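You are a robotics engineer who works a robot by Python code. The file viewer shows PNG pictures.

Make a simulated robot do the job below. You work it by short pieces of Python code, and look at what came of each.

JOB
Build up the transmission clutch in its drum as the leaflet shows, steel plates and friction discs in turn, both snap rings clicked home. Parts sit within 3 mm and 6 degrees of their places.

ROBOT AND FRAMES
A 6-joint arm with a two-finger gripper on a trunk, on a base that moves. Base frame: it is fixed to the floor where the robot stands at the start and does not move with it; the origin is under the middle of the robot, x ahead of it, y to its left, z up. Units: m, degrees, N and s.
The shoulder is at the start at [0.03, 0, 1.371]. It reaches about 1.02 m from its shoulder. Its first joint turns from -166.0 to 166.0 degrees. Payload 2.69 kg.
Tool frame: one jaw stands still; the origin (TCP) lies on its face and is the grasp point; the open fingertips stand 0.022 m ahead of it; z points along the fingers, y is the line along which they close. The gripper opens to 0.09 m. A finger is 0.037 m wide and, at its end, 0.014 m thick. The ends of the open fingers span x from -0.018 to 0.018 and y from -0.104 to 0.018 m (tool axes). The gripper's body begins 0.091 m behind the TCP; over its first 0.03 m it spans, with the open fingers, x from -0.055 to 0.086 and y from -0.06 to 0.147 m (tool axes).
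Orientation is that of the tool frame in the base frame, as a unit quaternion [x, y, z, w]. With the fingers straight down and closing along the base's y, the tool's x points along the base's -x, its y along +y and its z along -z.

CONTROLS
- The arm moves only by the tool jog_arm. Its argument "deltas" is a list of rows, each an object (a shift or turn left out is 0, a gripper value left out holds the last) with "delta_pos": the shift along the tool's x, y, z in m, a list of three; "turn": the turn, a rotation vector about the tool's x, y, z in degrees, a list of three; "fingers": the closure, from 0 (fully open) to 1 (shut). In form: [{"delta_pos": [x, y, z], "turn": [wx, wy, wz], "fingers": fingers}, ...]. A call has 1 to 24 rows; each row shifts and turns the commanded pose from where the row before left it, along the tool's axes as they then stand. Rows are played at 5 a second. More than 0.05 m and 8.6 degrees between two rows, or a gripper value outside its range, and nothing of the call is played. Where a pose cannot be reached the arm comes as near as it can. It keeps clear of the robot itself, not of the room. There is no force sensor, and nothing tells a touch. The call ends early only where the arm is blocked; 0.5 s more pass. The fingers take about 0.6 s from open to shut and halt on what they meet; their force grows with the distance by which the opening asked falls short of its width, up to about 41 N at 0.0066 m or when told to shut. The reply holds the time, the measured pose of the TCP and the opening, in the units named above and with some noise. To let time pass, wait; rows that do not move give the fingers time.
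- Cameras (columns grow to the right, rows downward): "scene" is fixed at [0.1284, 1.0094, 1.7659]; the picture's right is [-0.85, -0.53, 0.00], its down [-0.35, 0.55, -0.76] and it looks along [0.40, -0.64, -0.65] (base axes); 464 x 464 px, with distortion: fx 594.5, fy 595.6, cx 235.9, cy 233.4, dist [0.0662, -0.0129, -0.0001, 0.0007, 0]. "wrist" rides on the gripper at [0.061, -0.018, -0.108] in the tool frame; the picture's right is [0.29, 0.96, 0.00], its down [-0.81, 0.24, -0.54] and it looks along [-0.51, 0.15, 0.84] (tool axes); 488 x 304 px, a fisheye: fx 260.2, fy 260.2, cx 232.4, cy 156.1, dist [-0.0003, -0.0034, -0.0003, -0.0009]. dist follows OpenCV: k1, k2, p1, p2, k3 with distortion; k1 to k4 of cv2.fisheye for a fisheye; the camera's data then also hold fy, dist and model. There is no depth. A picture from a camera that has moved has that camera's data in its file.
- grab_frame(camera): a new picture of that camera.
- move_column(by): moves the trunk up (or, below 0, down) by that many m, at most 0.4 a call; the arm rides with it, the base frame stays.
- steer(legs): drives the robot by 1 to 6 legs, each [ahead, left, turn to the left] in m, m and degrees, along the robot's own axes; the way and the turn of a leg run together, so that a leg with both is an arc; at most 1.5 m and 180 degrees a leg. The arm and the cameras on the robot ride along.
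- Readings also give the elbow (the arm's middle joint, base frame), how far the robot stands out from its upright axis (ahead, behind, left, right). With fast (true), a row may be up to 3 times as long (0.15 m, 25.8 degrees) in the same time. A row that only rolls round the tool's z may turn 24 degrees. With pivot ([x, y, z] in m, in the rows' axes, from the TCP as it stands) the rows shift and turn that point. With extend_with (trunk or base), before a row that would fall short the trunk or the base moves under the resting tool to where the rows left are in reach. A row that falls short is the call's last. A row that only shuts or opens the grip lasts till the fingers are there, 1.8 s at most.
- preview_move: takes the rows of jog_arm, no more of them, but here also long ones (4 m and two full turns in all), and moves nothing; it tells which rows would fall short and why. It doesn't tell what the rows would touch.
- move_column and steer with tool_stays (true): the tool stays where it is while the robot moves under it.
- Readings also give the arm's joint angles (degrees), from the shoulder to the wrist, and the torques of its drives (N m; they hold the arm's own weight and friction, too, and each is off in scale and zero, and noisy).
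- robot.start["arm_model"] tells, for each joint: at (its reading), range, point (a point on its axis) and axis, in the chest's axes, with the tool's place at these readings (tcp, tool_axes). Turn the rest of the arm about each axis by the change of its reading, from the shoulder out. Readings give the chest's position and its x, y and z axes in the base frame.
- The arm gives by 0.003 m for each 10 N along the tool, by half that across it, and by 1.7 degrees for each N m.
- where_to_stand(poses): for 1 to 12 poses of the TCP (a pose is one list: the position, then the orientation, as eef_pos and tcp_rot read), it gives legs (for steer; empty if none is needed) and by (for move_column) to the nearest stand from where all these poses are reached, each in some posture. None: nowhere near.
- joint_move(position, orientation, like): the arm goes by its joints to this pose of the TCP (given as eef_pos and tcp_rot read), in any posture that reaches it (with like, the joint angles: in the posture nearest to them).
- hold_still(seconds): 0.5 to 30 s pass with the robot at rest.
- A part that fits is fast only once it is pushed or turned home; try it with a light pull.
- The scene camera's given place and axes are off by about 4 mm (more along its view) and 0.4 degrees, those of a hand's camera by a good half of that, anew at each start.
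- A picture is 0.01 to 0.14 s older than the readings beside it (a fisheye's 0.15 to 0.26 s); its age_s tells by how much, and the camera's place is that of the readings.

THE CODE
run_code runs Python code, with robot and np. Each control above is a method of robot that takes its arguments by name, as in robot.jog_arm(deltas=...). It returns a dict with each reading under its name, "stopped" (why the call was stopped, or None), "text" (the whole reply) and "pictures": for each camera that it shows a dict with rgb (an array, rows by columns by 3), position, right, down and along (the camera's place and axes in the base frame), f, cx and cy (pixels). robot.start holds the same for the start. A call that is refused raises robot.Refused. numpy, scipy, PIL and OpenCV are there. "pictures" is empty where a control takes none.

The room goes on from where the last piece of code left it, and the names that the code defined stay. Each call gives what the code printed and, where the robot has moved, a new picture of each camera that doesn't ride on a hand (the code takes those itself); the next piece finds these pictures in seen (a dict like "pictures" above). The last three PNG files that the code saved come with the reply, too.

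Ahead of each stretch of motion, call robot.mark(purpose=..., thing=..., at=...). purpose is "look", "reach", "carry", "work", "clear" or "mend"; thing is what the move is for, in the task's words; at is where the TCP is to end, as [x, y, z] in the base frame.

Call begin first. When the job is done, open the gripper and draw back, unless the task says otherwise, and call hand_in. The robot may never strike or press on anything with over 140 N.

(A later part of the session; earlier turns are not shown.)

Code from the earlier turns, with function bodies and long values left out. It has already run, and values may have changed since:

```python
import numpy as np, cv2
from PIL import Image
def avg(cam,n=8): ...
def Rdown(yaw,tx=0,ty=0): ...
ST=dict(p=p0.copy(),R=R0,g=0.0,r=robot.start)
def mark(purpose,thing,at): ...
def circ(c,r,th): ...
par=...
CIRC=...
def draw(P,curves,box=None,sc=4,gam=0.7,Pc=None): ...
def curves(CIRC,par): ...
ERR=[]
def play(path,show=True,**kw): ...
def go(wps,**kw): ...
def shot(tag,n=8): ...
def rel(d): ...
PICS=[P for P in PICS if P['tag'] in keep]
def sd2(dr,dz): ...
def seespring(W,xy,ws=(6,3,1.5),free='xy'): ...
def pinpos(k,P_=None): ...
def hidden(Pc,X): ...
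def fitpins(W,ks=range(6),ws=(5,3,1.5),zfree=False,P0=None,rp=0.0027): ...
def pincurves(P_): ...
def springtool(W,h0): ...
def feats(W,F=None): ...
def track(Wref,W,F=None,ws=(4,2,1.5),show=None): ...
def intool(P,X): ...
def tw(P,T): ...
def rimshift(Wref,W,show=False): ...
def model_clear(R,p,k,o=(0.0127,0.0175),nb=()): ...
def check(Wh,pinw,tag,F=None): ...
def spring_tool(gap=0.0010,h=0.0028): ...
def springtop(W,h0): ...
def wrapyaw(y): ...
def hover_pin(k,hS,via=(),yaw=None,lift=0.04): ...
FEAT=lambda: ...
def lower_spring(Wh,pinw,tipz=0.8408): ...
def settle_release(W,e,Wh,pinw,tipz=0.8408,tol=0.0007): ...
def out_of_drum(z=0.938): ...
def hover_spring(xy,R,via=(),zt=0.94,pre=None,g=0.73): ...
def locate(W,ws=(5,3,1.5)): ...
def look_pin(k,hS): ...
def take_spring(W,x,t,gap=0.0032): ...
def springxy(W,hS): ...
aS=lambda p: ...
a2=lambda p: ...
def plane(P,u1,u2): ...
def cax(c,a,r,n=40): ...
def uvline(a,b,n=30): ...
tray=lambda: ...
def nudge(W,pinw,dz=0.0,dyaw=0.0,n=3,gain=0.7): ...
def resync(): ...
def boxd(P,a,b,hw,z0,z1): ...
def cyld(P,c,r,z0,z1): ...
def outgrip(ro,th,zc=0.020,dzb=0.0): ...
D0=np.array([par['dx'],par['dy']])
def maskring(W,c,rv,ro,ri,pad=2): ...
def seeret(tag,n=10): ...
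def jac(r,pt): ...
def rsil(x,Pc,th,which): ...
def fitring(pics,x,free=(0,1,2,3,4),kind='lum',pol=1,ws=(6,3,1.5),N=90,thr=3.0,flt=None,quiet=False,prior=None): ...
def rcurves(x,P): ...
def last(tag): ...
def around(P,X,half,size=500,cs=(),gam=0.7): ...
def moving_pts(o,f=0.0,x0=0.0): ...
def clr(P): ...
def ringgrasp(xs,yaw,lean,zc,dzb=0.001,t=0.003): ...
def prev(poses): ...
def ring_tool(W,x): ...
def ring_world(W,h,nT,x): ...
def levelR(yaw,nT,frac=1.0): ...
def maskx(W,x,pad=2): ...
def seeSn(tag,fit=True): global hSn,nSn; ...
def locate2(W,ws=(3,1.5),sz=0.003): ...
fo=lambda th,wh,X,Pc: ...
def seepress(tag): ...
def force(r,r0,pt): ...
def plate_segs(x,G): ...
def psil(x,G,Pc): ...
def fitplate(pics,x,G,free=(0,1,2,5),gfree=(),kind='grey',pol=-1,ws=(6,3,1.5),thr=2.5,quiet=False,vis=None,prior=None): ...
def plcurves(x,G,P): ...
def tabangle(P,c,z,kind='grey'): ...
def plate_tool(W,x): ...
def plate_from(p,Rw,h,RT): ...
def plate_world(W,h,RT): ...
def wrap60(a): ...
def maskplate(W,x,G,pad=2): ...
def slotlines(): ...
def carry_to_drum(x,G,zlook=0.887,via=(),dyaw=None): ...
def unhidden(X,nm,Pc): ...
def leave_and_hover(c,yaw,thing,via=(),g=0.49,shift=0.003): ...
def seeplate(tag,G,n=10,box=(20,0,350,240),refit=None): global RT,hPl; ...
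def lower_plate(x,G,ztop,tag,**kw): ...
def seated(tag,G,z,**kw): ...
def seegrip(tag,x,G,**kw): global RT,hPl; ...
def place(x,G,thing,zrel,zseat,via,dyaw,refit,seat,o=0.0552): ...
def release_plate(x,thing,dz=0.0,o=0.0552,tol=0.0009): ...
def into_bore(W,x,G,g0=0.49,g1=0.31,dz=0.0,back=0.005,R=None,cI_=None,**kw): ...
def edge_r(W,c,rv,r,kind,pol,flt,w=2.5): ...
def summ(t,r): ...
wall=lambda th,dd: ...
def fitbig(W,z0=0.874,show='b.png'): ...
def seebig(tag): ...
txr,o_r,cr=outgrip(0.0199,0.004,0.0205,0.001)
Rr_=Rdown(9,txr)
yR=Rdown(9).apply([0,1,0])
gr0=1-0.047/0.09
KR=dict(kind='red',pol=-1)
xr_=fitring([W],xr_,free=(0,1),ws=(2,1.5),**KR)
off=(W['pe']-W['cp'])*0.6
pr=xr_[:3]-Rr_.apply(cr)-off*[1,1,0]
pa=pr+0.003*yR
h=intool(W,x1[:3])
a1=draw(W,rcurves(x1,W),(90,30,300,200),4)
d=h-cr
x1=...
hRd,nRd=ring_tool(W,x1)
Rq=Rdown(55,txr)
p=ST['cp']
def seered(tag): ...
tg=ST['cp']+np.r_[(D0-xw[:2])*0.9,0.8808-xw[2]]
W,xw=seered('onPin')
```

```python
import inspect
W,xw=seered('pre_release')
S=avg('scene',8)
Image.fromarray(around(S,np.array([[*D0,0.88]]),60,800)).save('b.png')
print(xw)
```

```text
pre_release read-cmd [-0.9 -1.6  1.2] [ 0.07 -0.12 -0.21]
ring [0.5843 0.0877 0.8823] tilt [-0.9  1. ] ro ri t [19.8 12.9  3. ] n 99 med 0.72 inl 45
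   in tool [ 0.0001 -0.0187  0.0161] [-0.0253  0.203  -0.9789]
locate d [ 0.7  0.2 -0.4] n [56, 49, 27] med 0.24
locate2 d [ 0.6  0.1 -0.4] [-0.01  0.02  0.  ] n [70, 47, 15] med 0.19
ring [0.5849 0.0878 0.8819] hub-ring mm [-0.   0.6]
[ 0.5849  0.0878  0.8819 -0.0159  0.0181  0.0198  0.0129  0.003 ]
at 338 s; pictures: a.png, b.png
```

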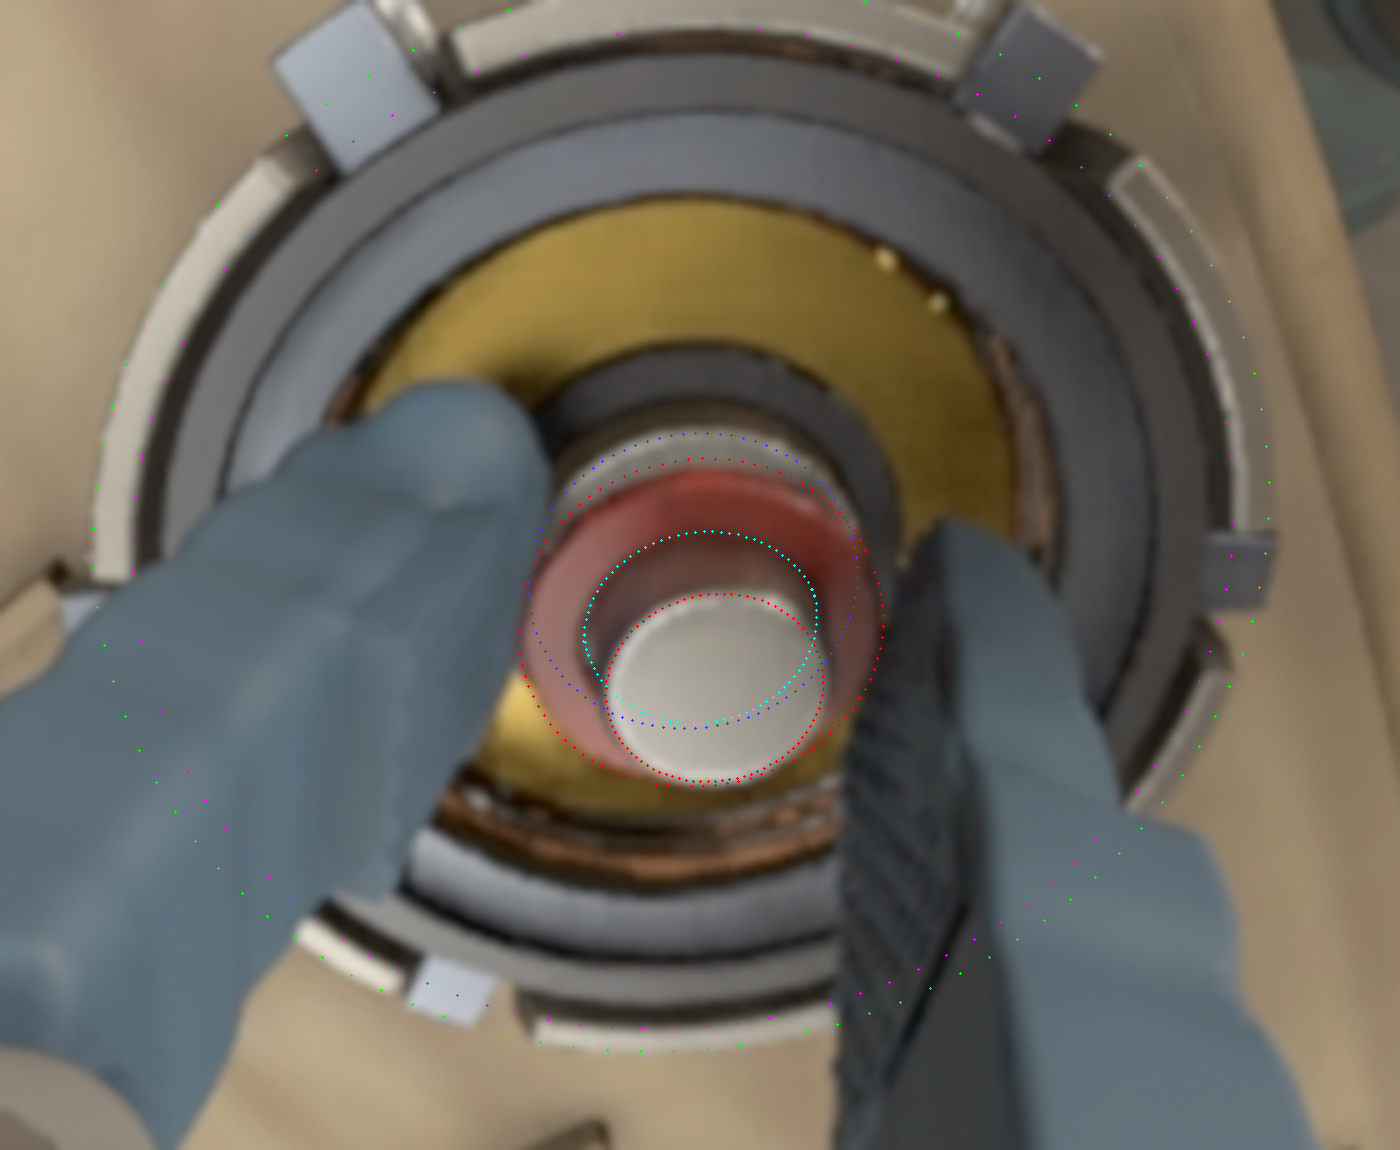

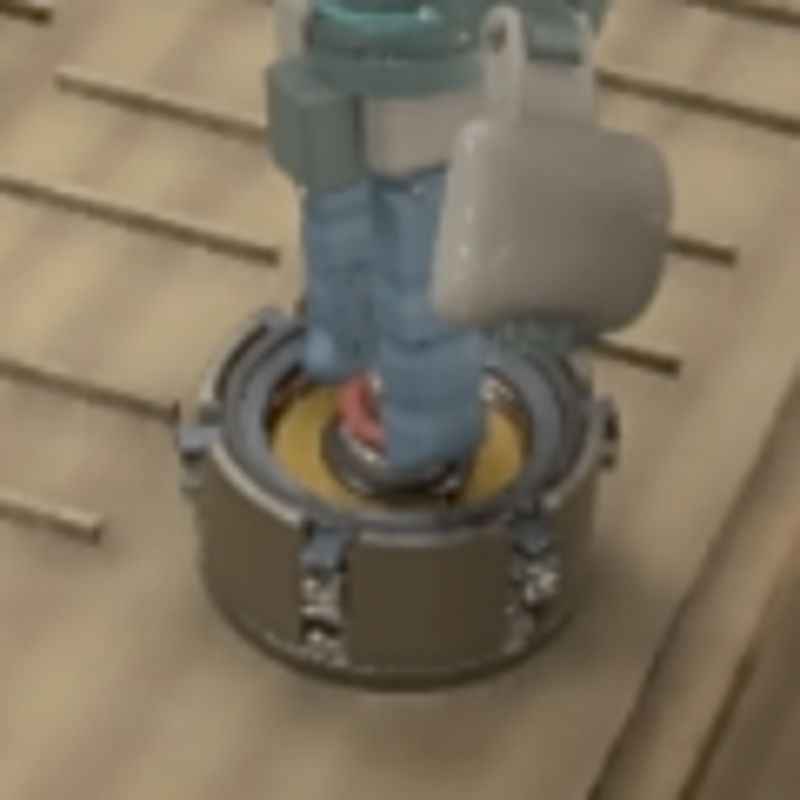

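```python
tau0=ST['r']['joint torques']
p=ST['cp'].copy(); R=ST['cR']; yv=R.apply([0,1,0]); yv[2]=0; yv/=np.linalg.norm(yv)
p1=p+0.003*yv+[0,0,0.0005]
mark('clear','red ring',p1)
r=play([(p+0.0005*yv,R,0.54),(p+0.002*yv,R,0.48),(p1,R,0.46),(p1,R,0.46)])
print(force(r,tau0,[0,0,0.02]))
W=shot('red_released',12); W['d']=np.zeros(6); locate(W); locate2(W)
x=fitring([W],np.r_[D0,0.875,0,0,xr_[5:]],**KR)
Image.fromarray(draw(W,rcurves(x,W)+curves(CIRC[9:],par),(60,0,340,230),5)).save('a.png')
S=avg('scene',8)
Image.fromarray(around(S,np.array([[*D0,0.88]]),60,800)).save('b.png')
```

```text
t 339.0 p [0.572  0.0987 0.9023] ypr [12.07  0.09 54.74] open 0.0486 stop None
   q [14.3, 30.6, 0.0, 127.9, 10.7, 32.5, -71.1] tau [0.8, -19.41, 0.08, -5.14, 0.2, 0.43, -0.01]
   rows 4 err mm [ 1.5 -0.9  1. ] deg [-0.08  0.04 -0.26]
[ 0.1  0.2 -0.8]
red_released read-cmd [ 0.7 -1.  -0.2] [-0.01  0.11 -0.21]
locate d [ 0.2 -0.5 -0.6] n [56, 40, 80] med 0.25
locate2 d [ 0.2 -0.5 -0.6] [ 0.    0.01 -0.  ] n [69, 48, 50] med 0.22
ring [0.5836 0.0858 0.8794] tilt [19.  -6.1] ro ri t [19.8 12.9  3. ] n 105 med 0.35 inl 76
at 339 s; pictures: scene, a.png, b.png
```

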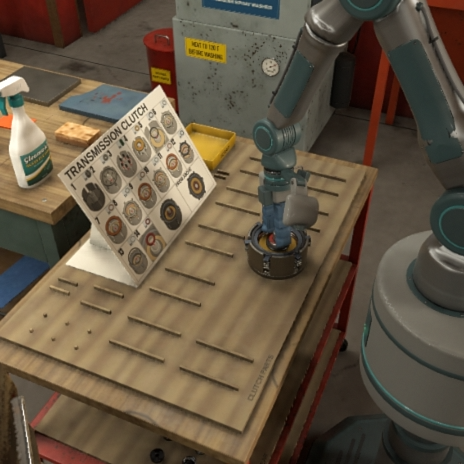

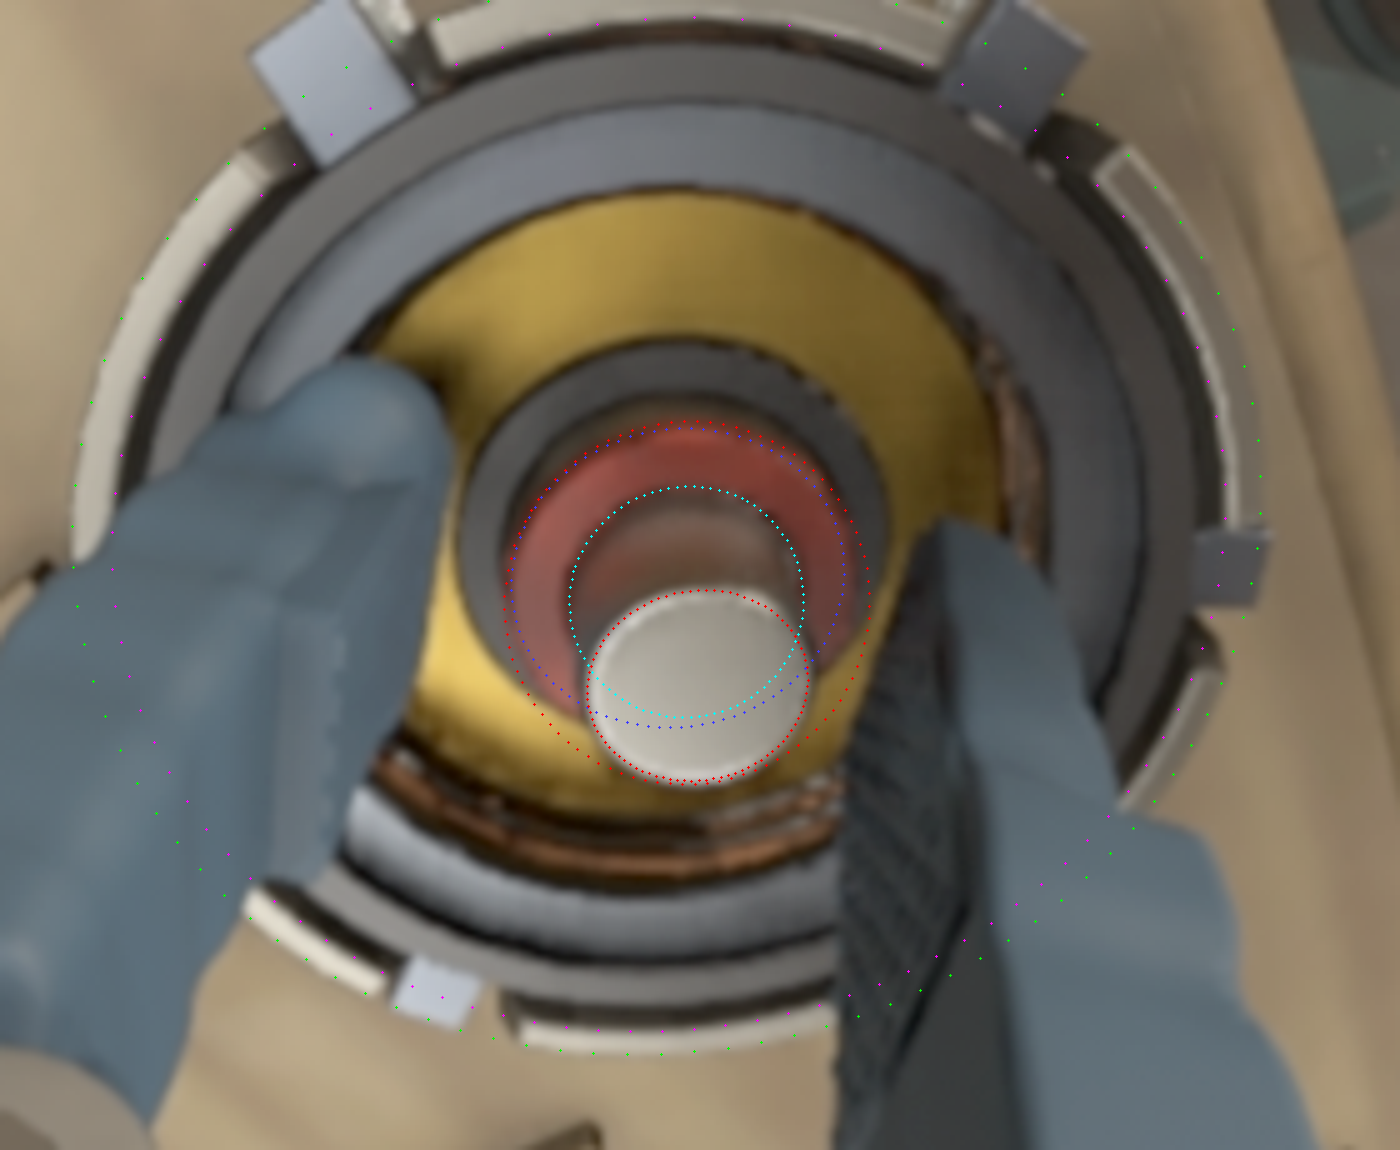

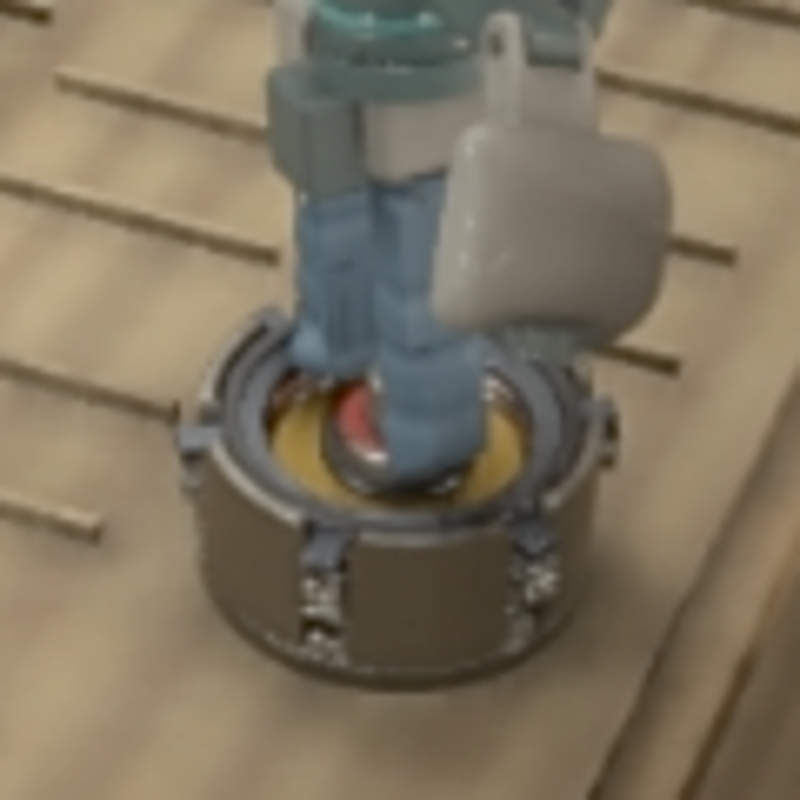

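```python
W=shot('red_released2',16); W['d']=np.zeros(6); locate(W); locate2(W)
fo=lambda th,wh,X,Pc: np.full(len(th),wh=='o')
for z0 in (0.870,0.872,0.875):
    x=fitring([W],np.r_[D0,z0,0,0,xr_[5:]],free=(0,1,2),flt=fo,ws=(4,2,1.5),**KR)
x2=fitring([W],x,flt=fo,ws=(2,1.5),**KR)
a=draw(W,rcurves(x,W),(140,60,260,180),8); b=draw(W,[],(140,60,260,180),8)
Image.fromarray(np.hstack([a,b])).save('a.png')
```

```text
red_released2 read-cmd [ 0.7 -1.  -0.2] [-0.01  0.11 -0.21]
locate d [ 0.2 -0.5 -0.6] n [56, 40, 80] med 0.24
locate2 d [ 0.2 -0.5 -0.6] [ 0.    0.01 -0.  ] n [69, 48, 50] med 0.21
ring [0.5843 0.0876 0.8735] tilt [0. 0.] ro ri t [19.8 12.9  3. ] n 64 med 0.27 inl 51
ring [0.5843 0.0876 0.8735] tilt [0. 0.] ro ri t [19.8 12.9  3. ] n 64 med 0.27 inl 51
ring [0.5843 0.0876 0.8735] tilt [0. 0.] ro ri t [19.8 12.9  3. ] n 64 med 0.27 inl 51
ring [0.5841 0.0873 0.8743] tilt [-4.5 -1.6] ro ri t [19.8 12.9  3. ] n 64 med 0.22 inl 61
at 339 s; pictures: a.png
```

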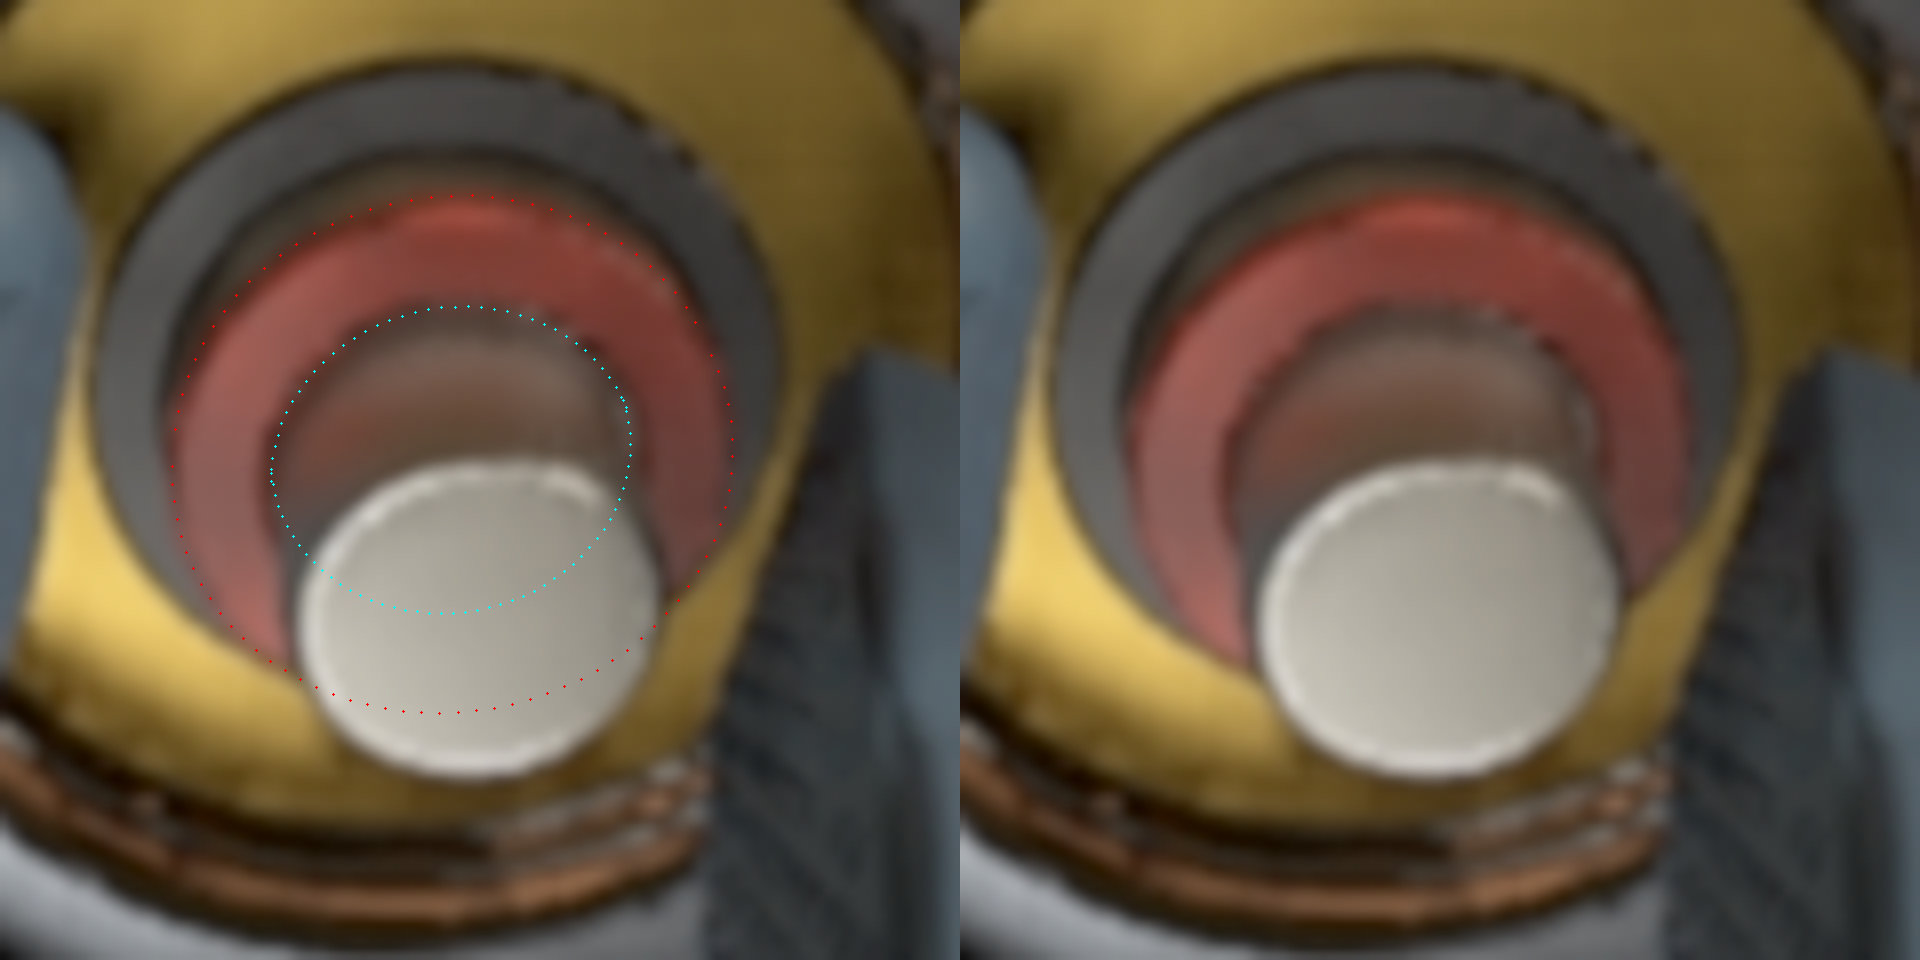

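```python
p=ST['cp'].copy(); R=ST['cR']
pe=np.array([p[0],p[1],1.03])
mark('clear','transmission clutch',pe)
r=go([(np.array([p[0],p[1],0.94]),R,0.46),(pe,R,0.0)],v=0.15,acc=0.4)
W=shot('final',16); W['d']=np.zeros(6); locate(W); locate2(W)
S=avg('scene',16)
x=fitring([W],np.r_[D0,0.8735,0,0,xr_[5:]],free=(0,1,2),flt=fo,ws=(2,1.5),**KR)
Image.fromarray(around(W,np.array([[*D0,0.87]]),85,1100)).save('a.png')
Image.fromarray(around(S,np.array([[*D0,0.86]]),45,1000)).save('b.png')
Image.fromarray(draw(S,[],None,3,0.8)).save('c.png')
```

```text
t 340.9 p [0.5693 0.0993 1.0292] ypr [12.17  0.05 54.58] open 0.0898 stop None
   q [14.2, 14.7, 0.0, 124.9, 7.4, 51.3, -66.5] tau [0.6, -15.95, -0.09, -8.45, 0.3, 0.24, -0.04]
   rows 7 err mm [-1.2 -0.3 -0.8] deg [ 0.    0.1  -0.42]
final read-cmd [-1.  -0.5 -0.4] [-0.    0.1  -0.36]
locate d [1.1 0.4 0.7] n [82, 75, 80] med 0.19
locate2 d [1.  0.3 1.1] [0.   0.01 0.  ] n [103, 87, 50] med 0.14
ring [0.5838 0.0865 0.8808] tilt [0. 0.] ro ri t [19.8 12.9  3. ] n 90 med 0.18 inl 90
at 341 s; pictures: scene, a.png, b.png, c.png
```

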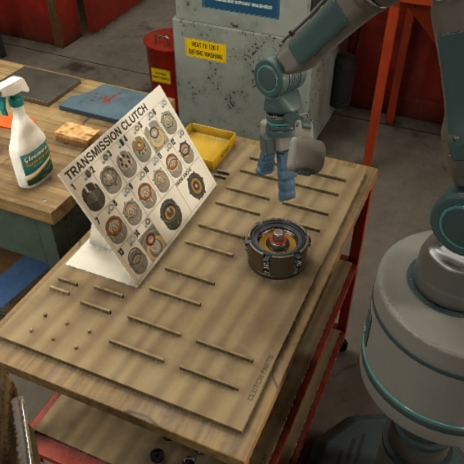

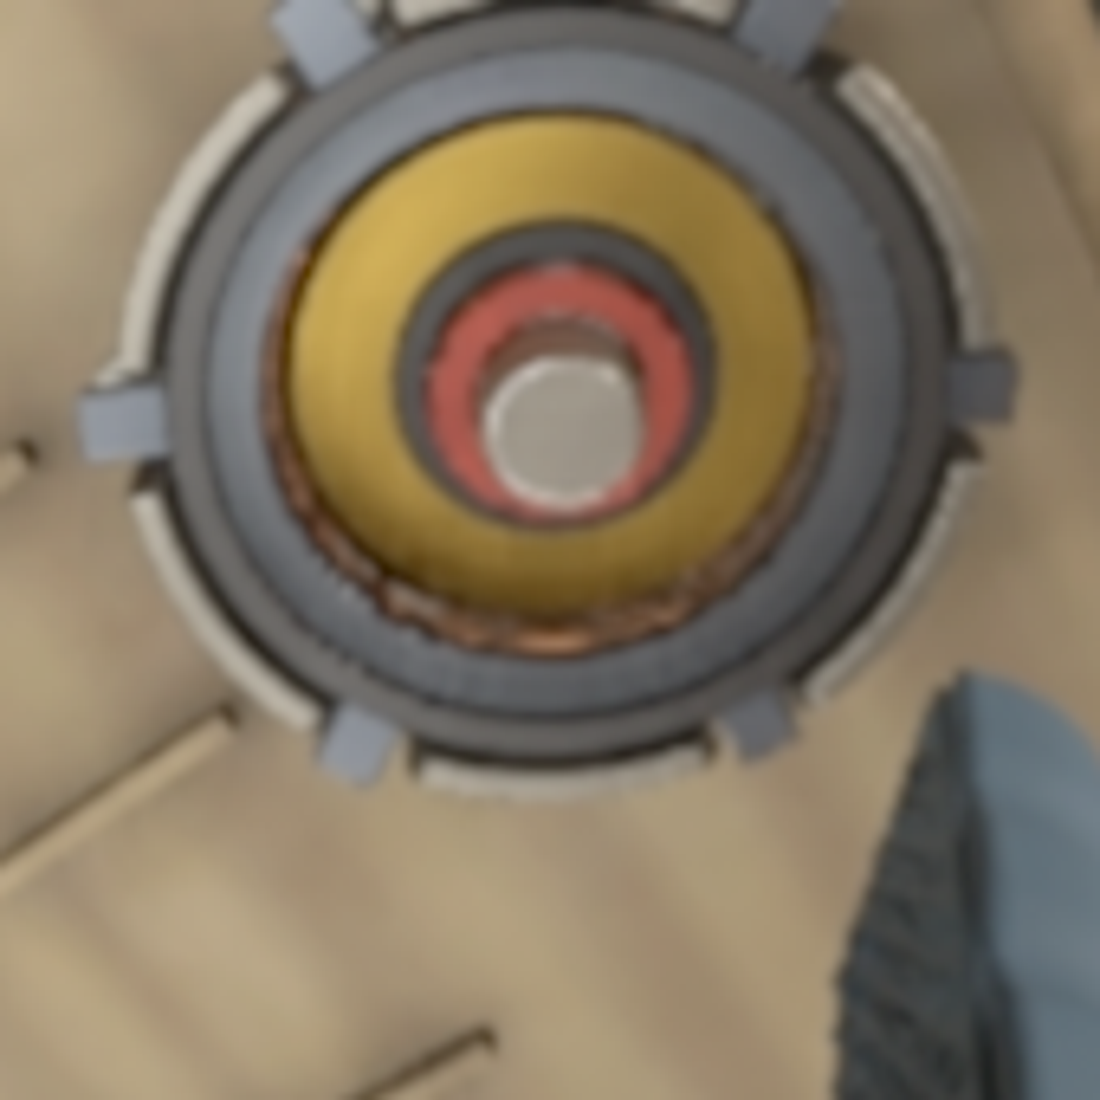

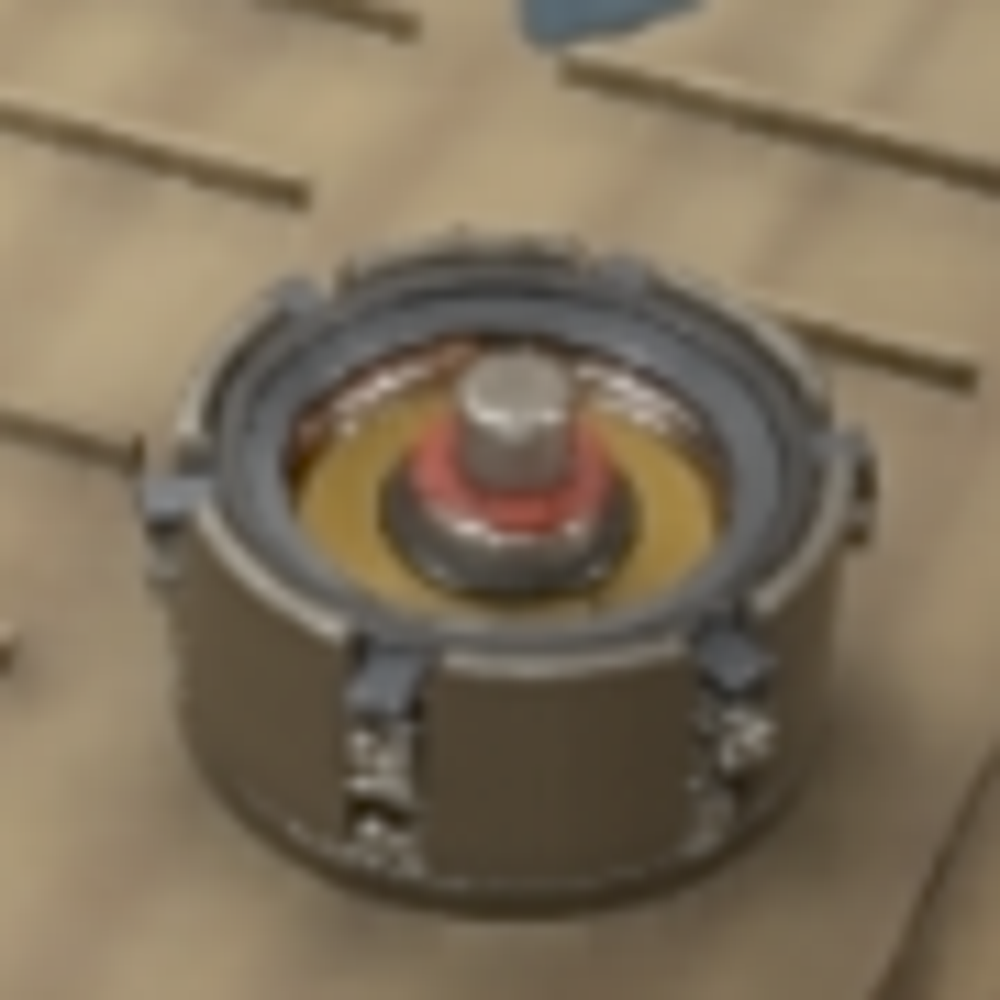

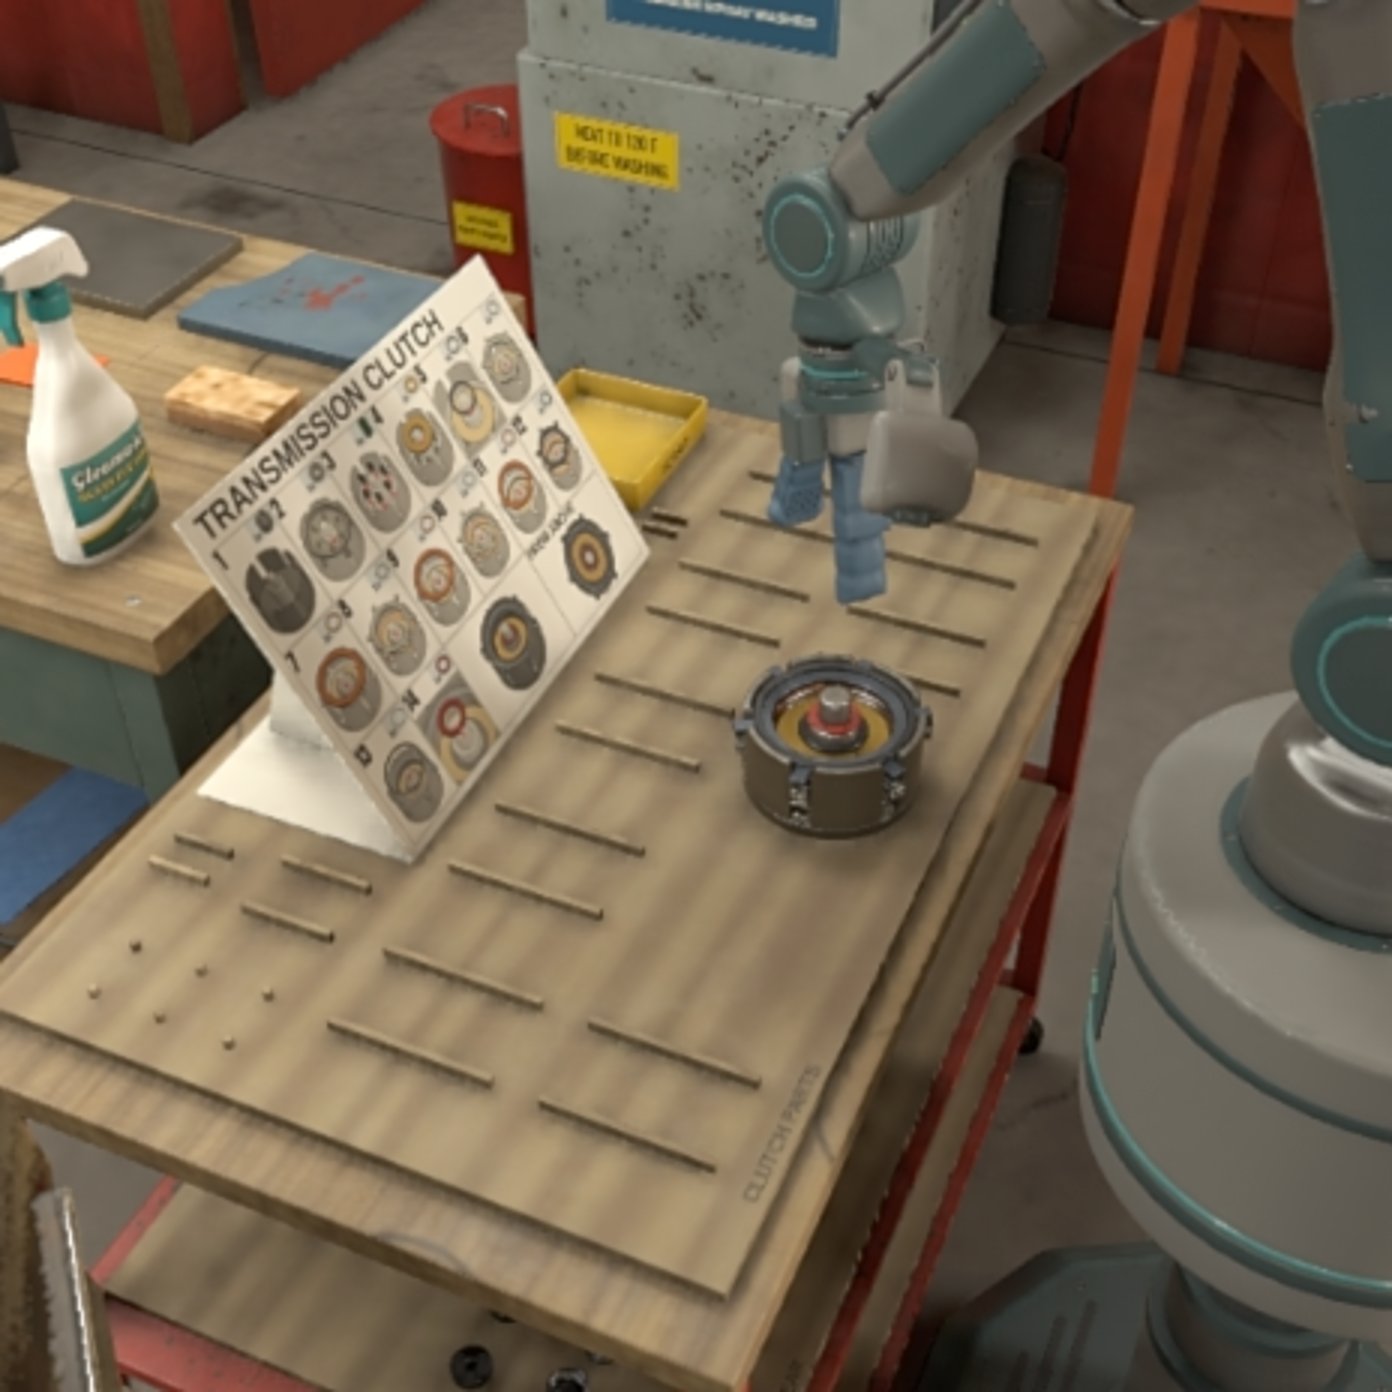

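```python
Wn=[P for P in PICS if P['tag']=='red_released2'][-1]
x3=fitring([Wn,W],np.r_[D0,0.8735,0,0,xr_[5:]],free=(0,1,2,3,4,5),flt=fo,ws=(2,1.5),**KR)
x4=fitring([Wn,W],np.r_[D0,0.8735,0,0,xr_[5:]],free=(0,1,2,5),flt=fo,ws=(2,1.5),**KR)
th=np.linspace(0,2*np.pi,60)
ims=[]
for z in (0.8725,0.881):
    cs=[circ([*D0,z],0.0198,th),circ([*D0,par['tz']],par['tr'],th),circ([*D0,0.8688],0.02,th),circ([*D0,par['dz']],par['dro'],th)]
    ims.append(around(S,np.array([[*D0,0.872]]),20,800,cs))
Image.fromarray(np.hstack(ims)).save('a.png')
print(par)
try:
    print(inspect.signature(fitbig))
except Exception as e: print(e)
```

```text
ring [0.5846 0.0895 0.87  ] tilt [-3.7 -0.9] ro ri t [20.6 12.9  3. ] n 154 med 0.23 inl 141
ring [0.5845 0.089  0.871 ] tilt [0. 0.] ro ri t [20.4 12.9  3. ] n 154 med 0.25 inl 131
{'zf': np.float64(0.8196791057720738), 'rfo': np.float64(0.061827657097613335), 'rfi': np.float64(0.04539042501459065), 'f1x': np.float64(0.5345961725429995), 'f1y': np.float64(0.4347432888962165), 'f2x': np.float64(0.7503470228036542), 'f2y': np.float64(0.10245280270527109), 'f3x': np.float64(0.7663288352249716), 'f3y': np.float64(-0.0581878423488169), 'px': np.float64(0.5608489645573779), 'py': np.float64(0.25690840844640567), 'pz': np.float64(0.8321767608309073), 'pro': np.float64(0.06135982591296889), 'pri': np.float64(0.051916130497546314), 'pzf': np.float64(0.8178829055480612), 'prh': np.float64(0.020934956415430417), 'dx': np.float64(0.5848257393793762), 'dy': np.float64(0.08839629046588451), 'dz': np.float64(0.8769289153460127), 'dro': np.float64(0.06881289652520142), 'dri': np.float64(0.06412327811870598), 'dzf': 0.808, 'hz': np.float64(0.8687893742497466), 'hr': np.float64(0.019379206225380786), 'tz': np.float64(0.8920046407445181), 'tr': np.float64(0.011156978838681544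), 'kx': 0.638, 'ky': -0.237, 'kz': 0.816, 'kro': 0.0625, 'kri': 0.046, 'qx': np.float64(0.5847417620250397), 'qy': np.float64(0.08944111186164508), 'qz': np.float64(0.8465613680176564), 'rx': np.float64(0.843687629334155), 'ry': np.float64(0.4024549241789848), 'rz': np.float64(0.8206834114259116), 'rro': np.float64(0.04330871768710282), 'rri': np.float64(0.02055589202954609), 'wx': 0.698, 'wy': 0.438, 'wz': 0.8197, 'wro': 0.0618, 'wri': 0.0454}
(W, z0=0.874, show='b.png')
at 341 s; pictures: a.png
```

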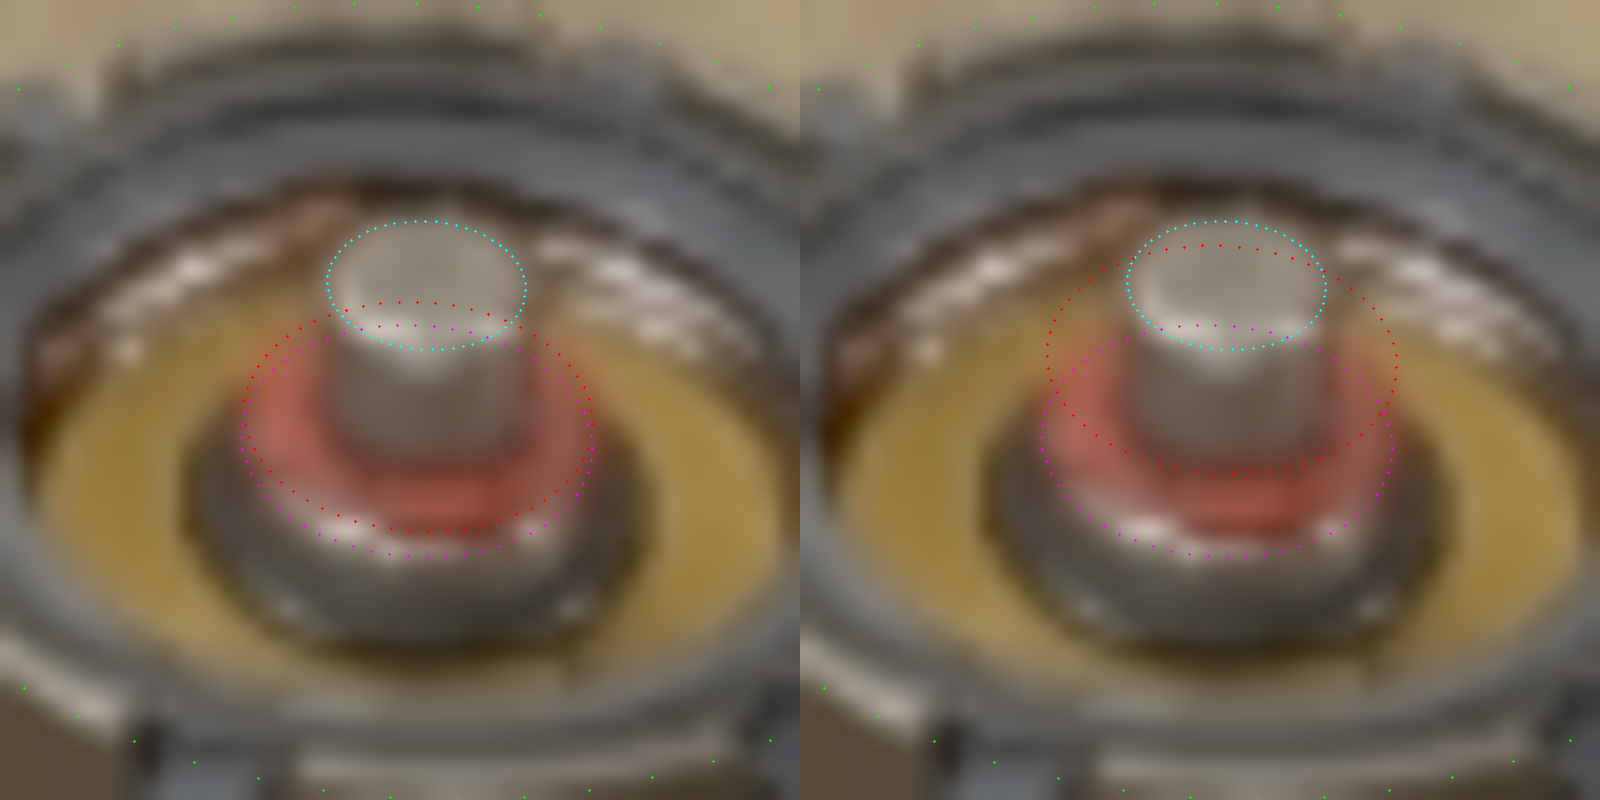

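Request:
hand_in()

```text
Handed in.
```

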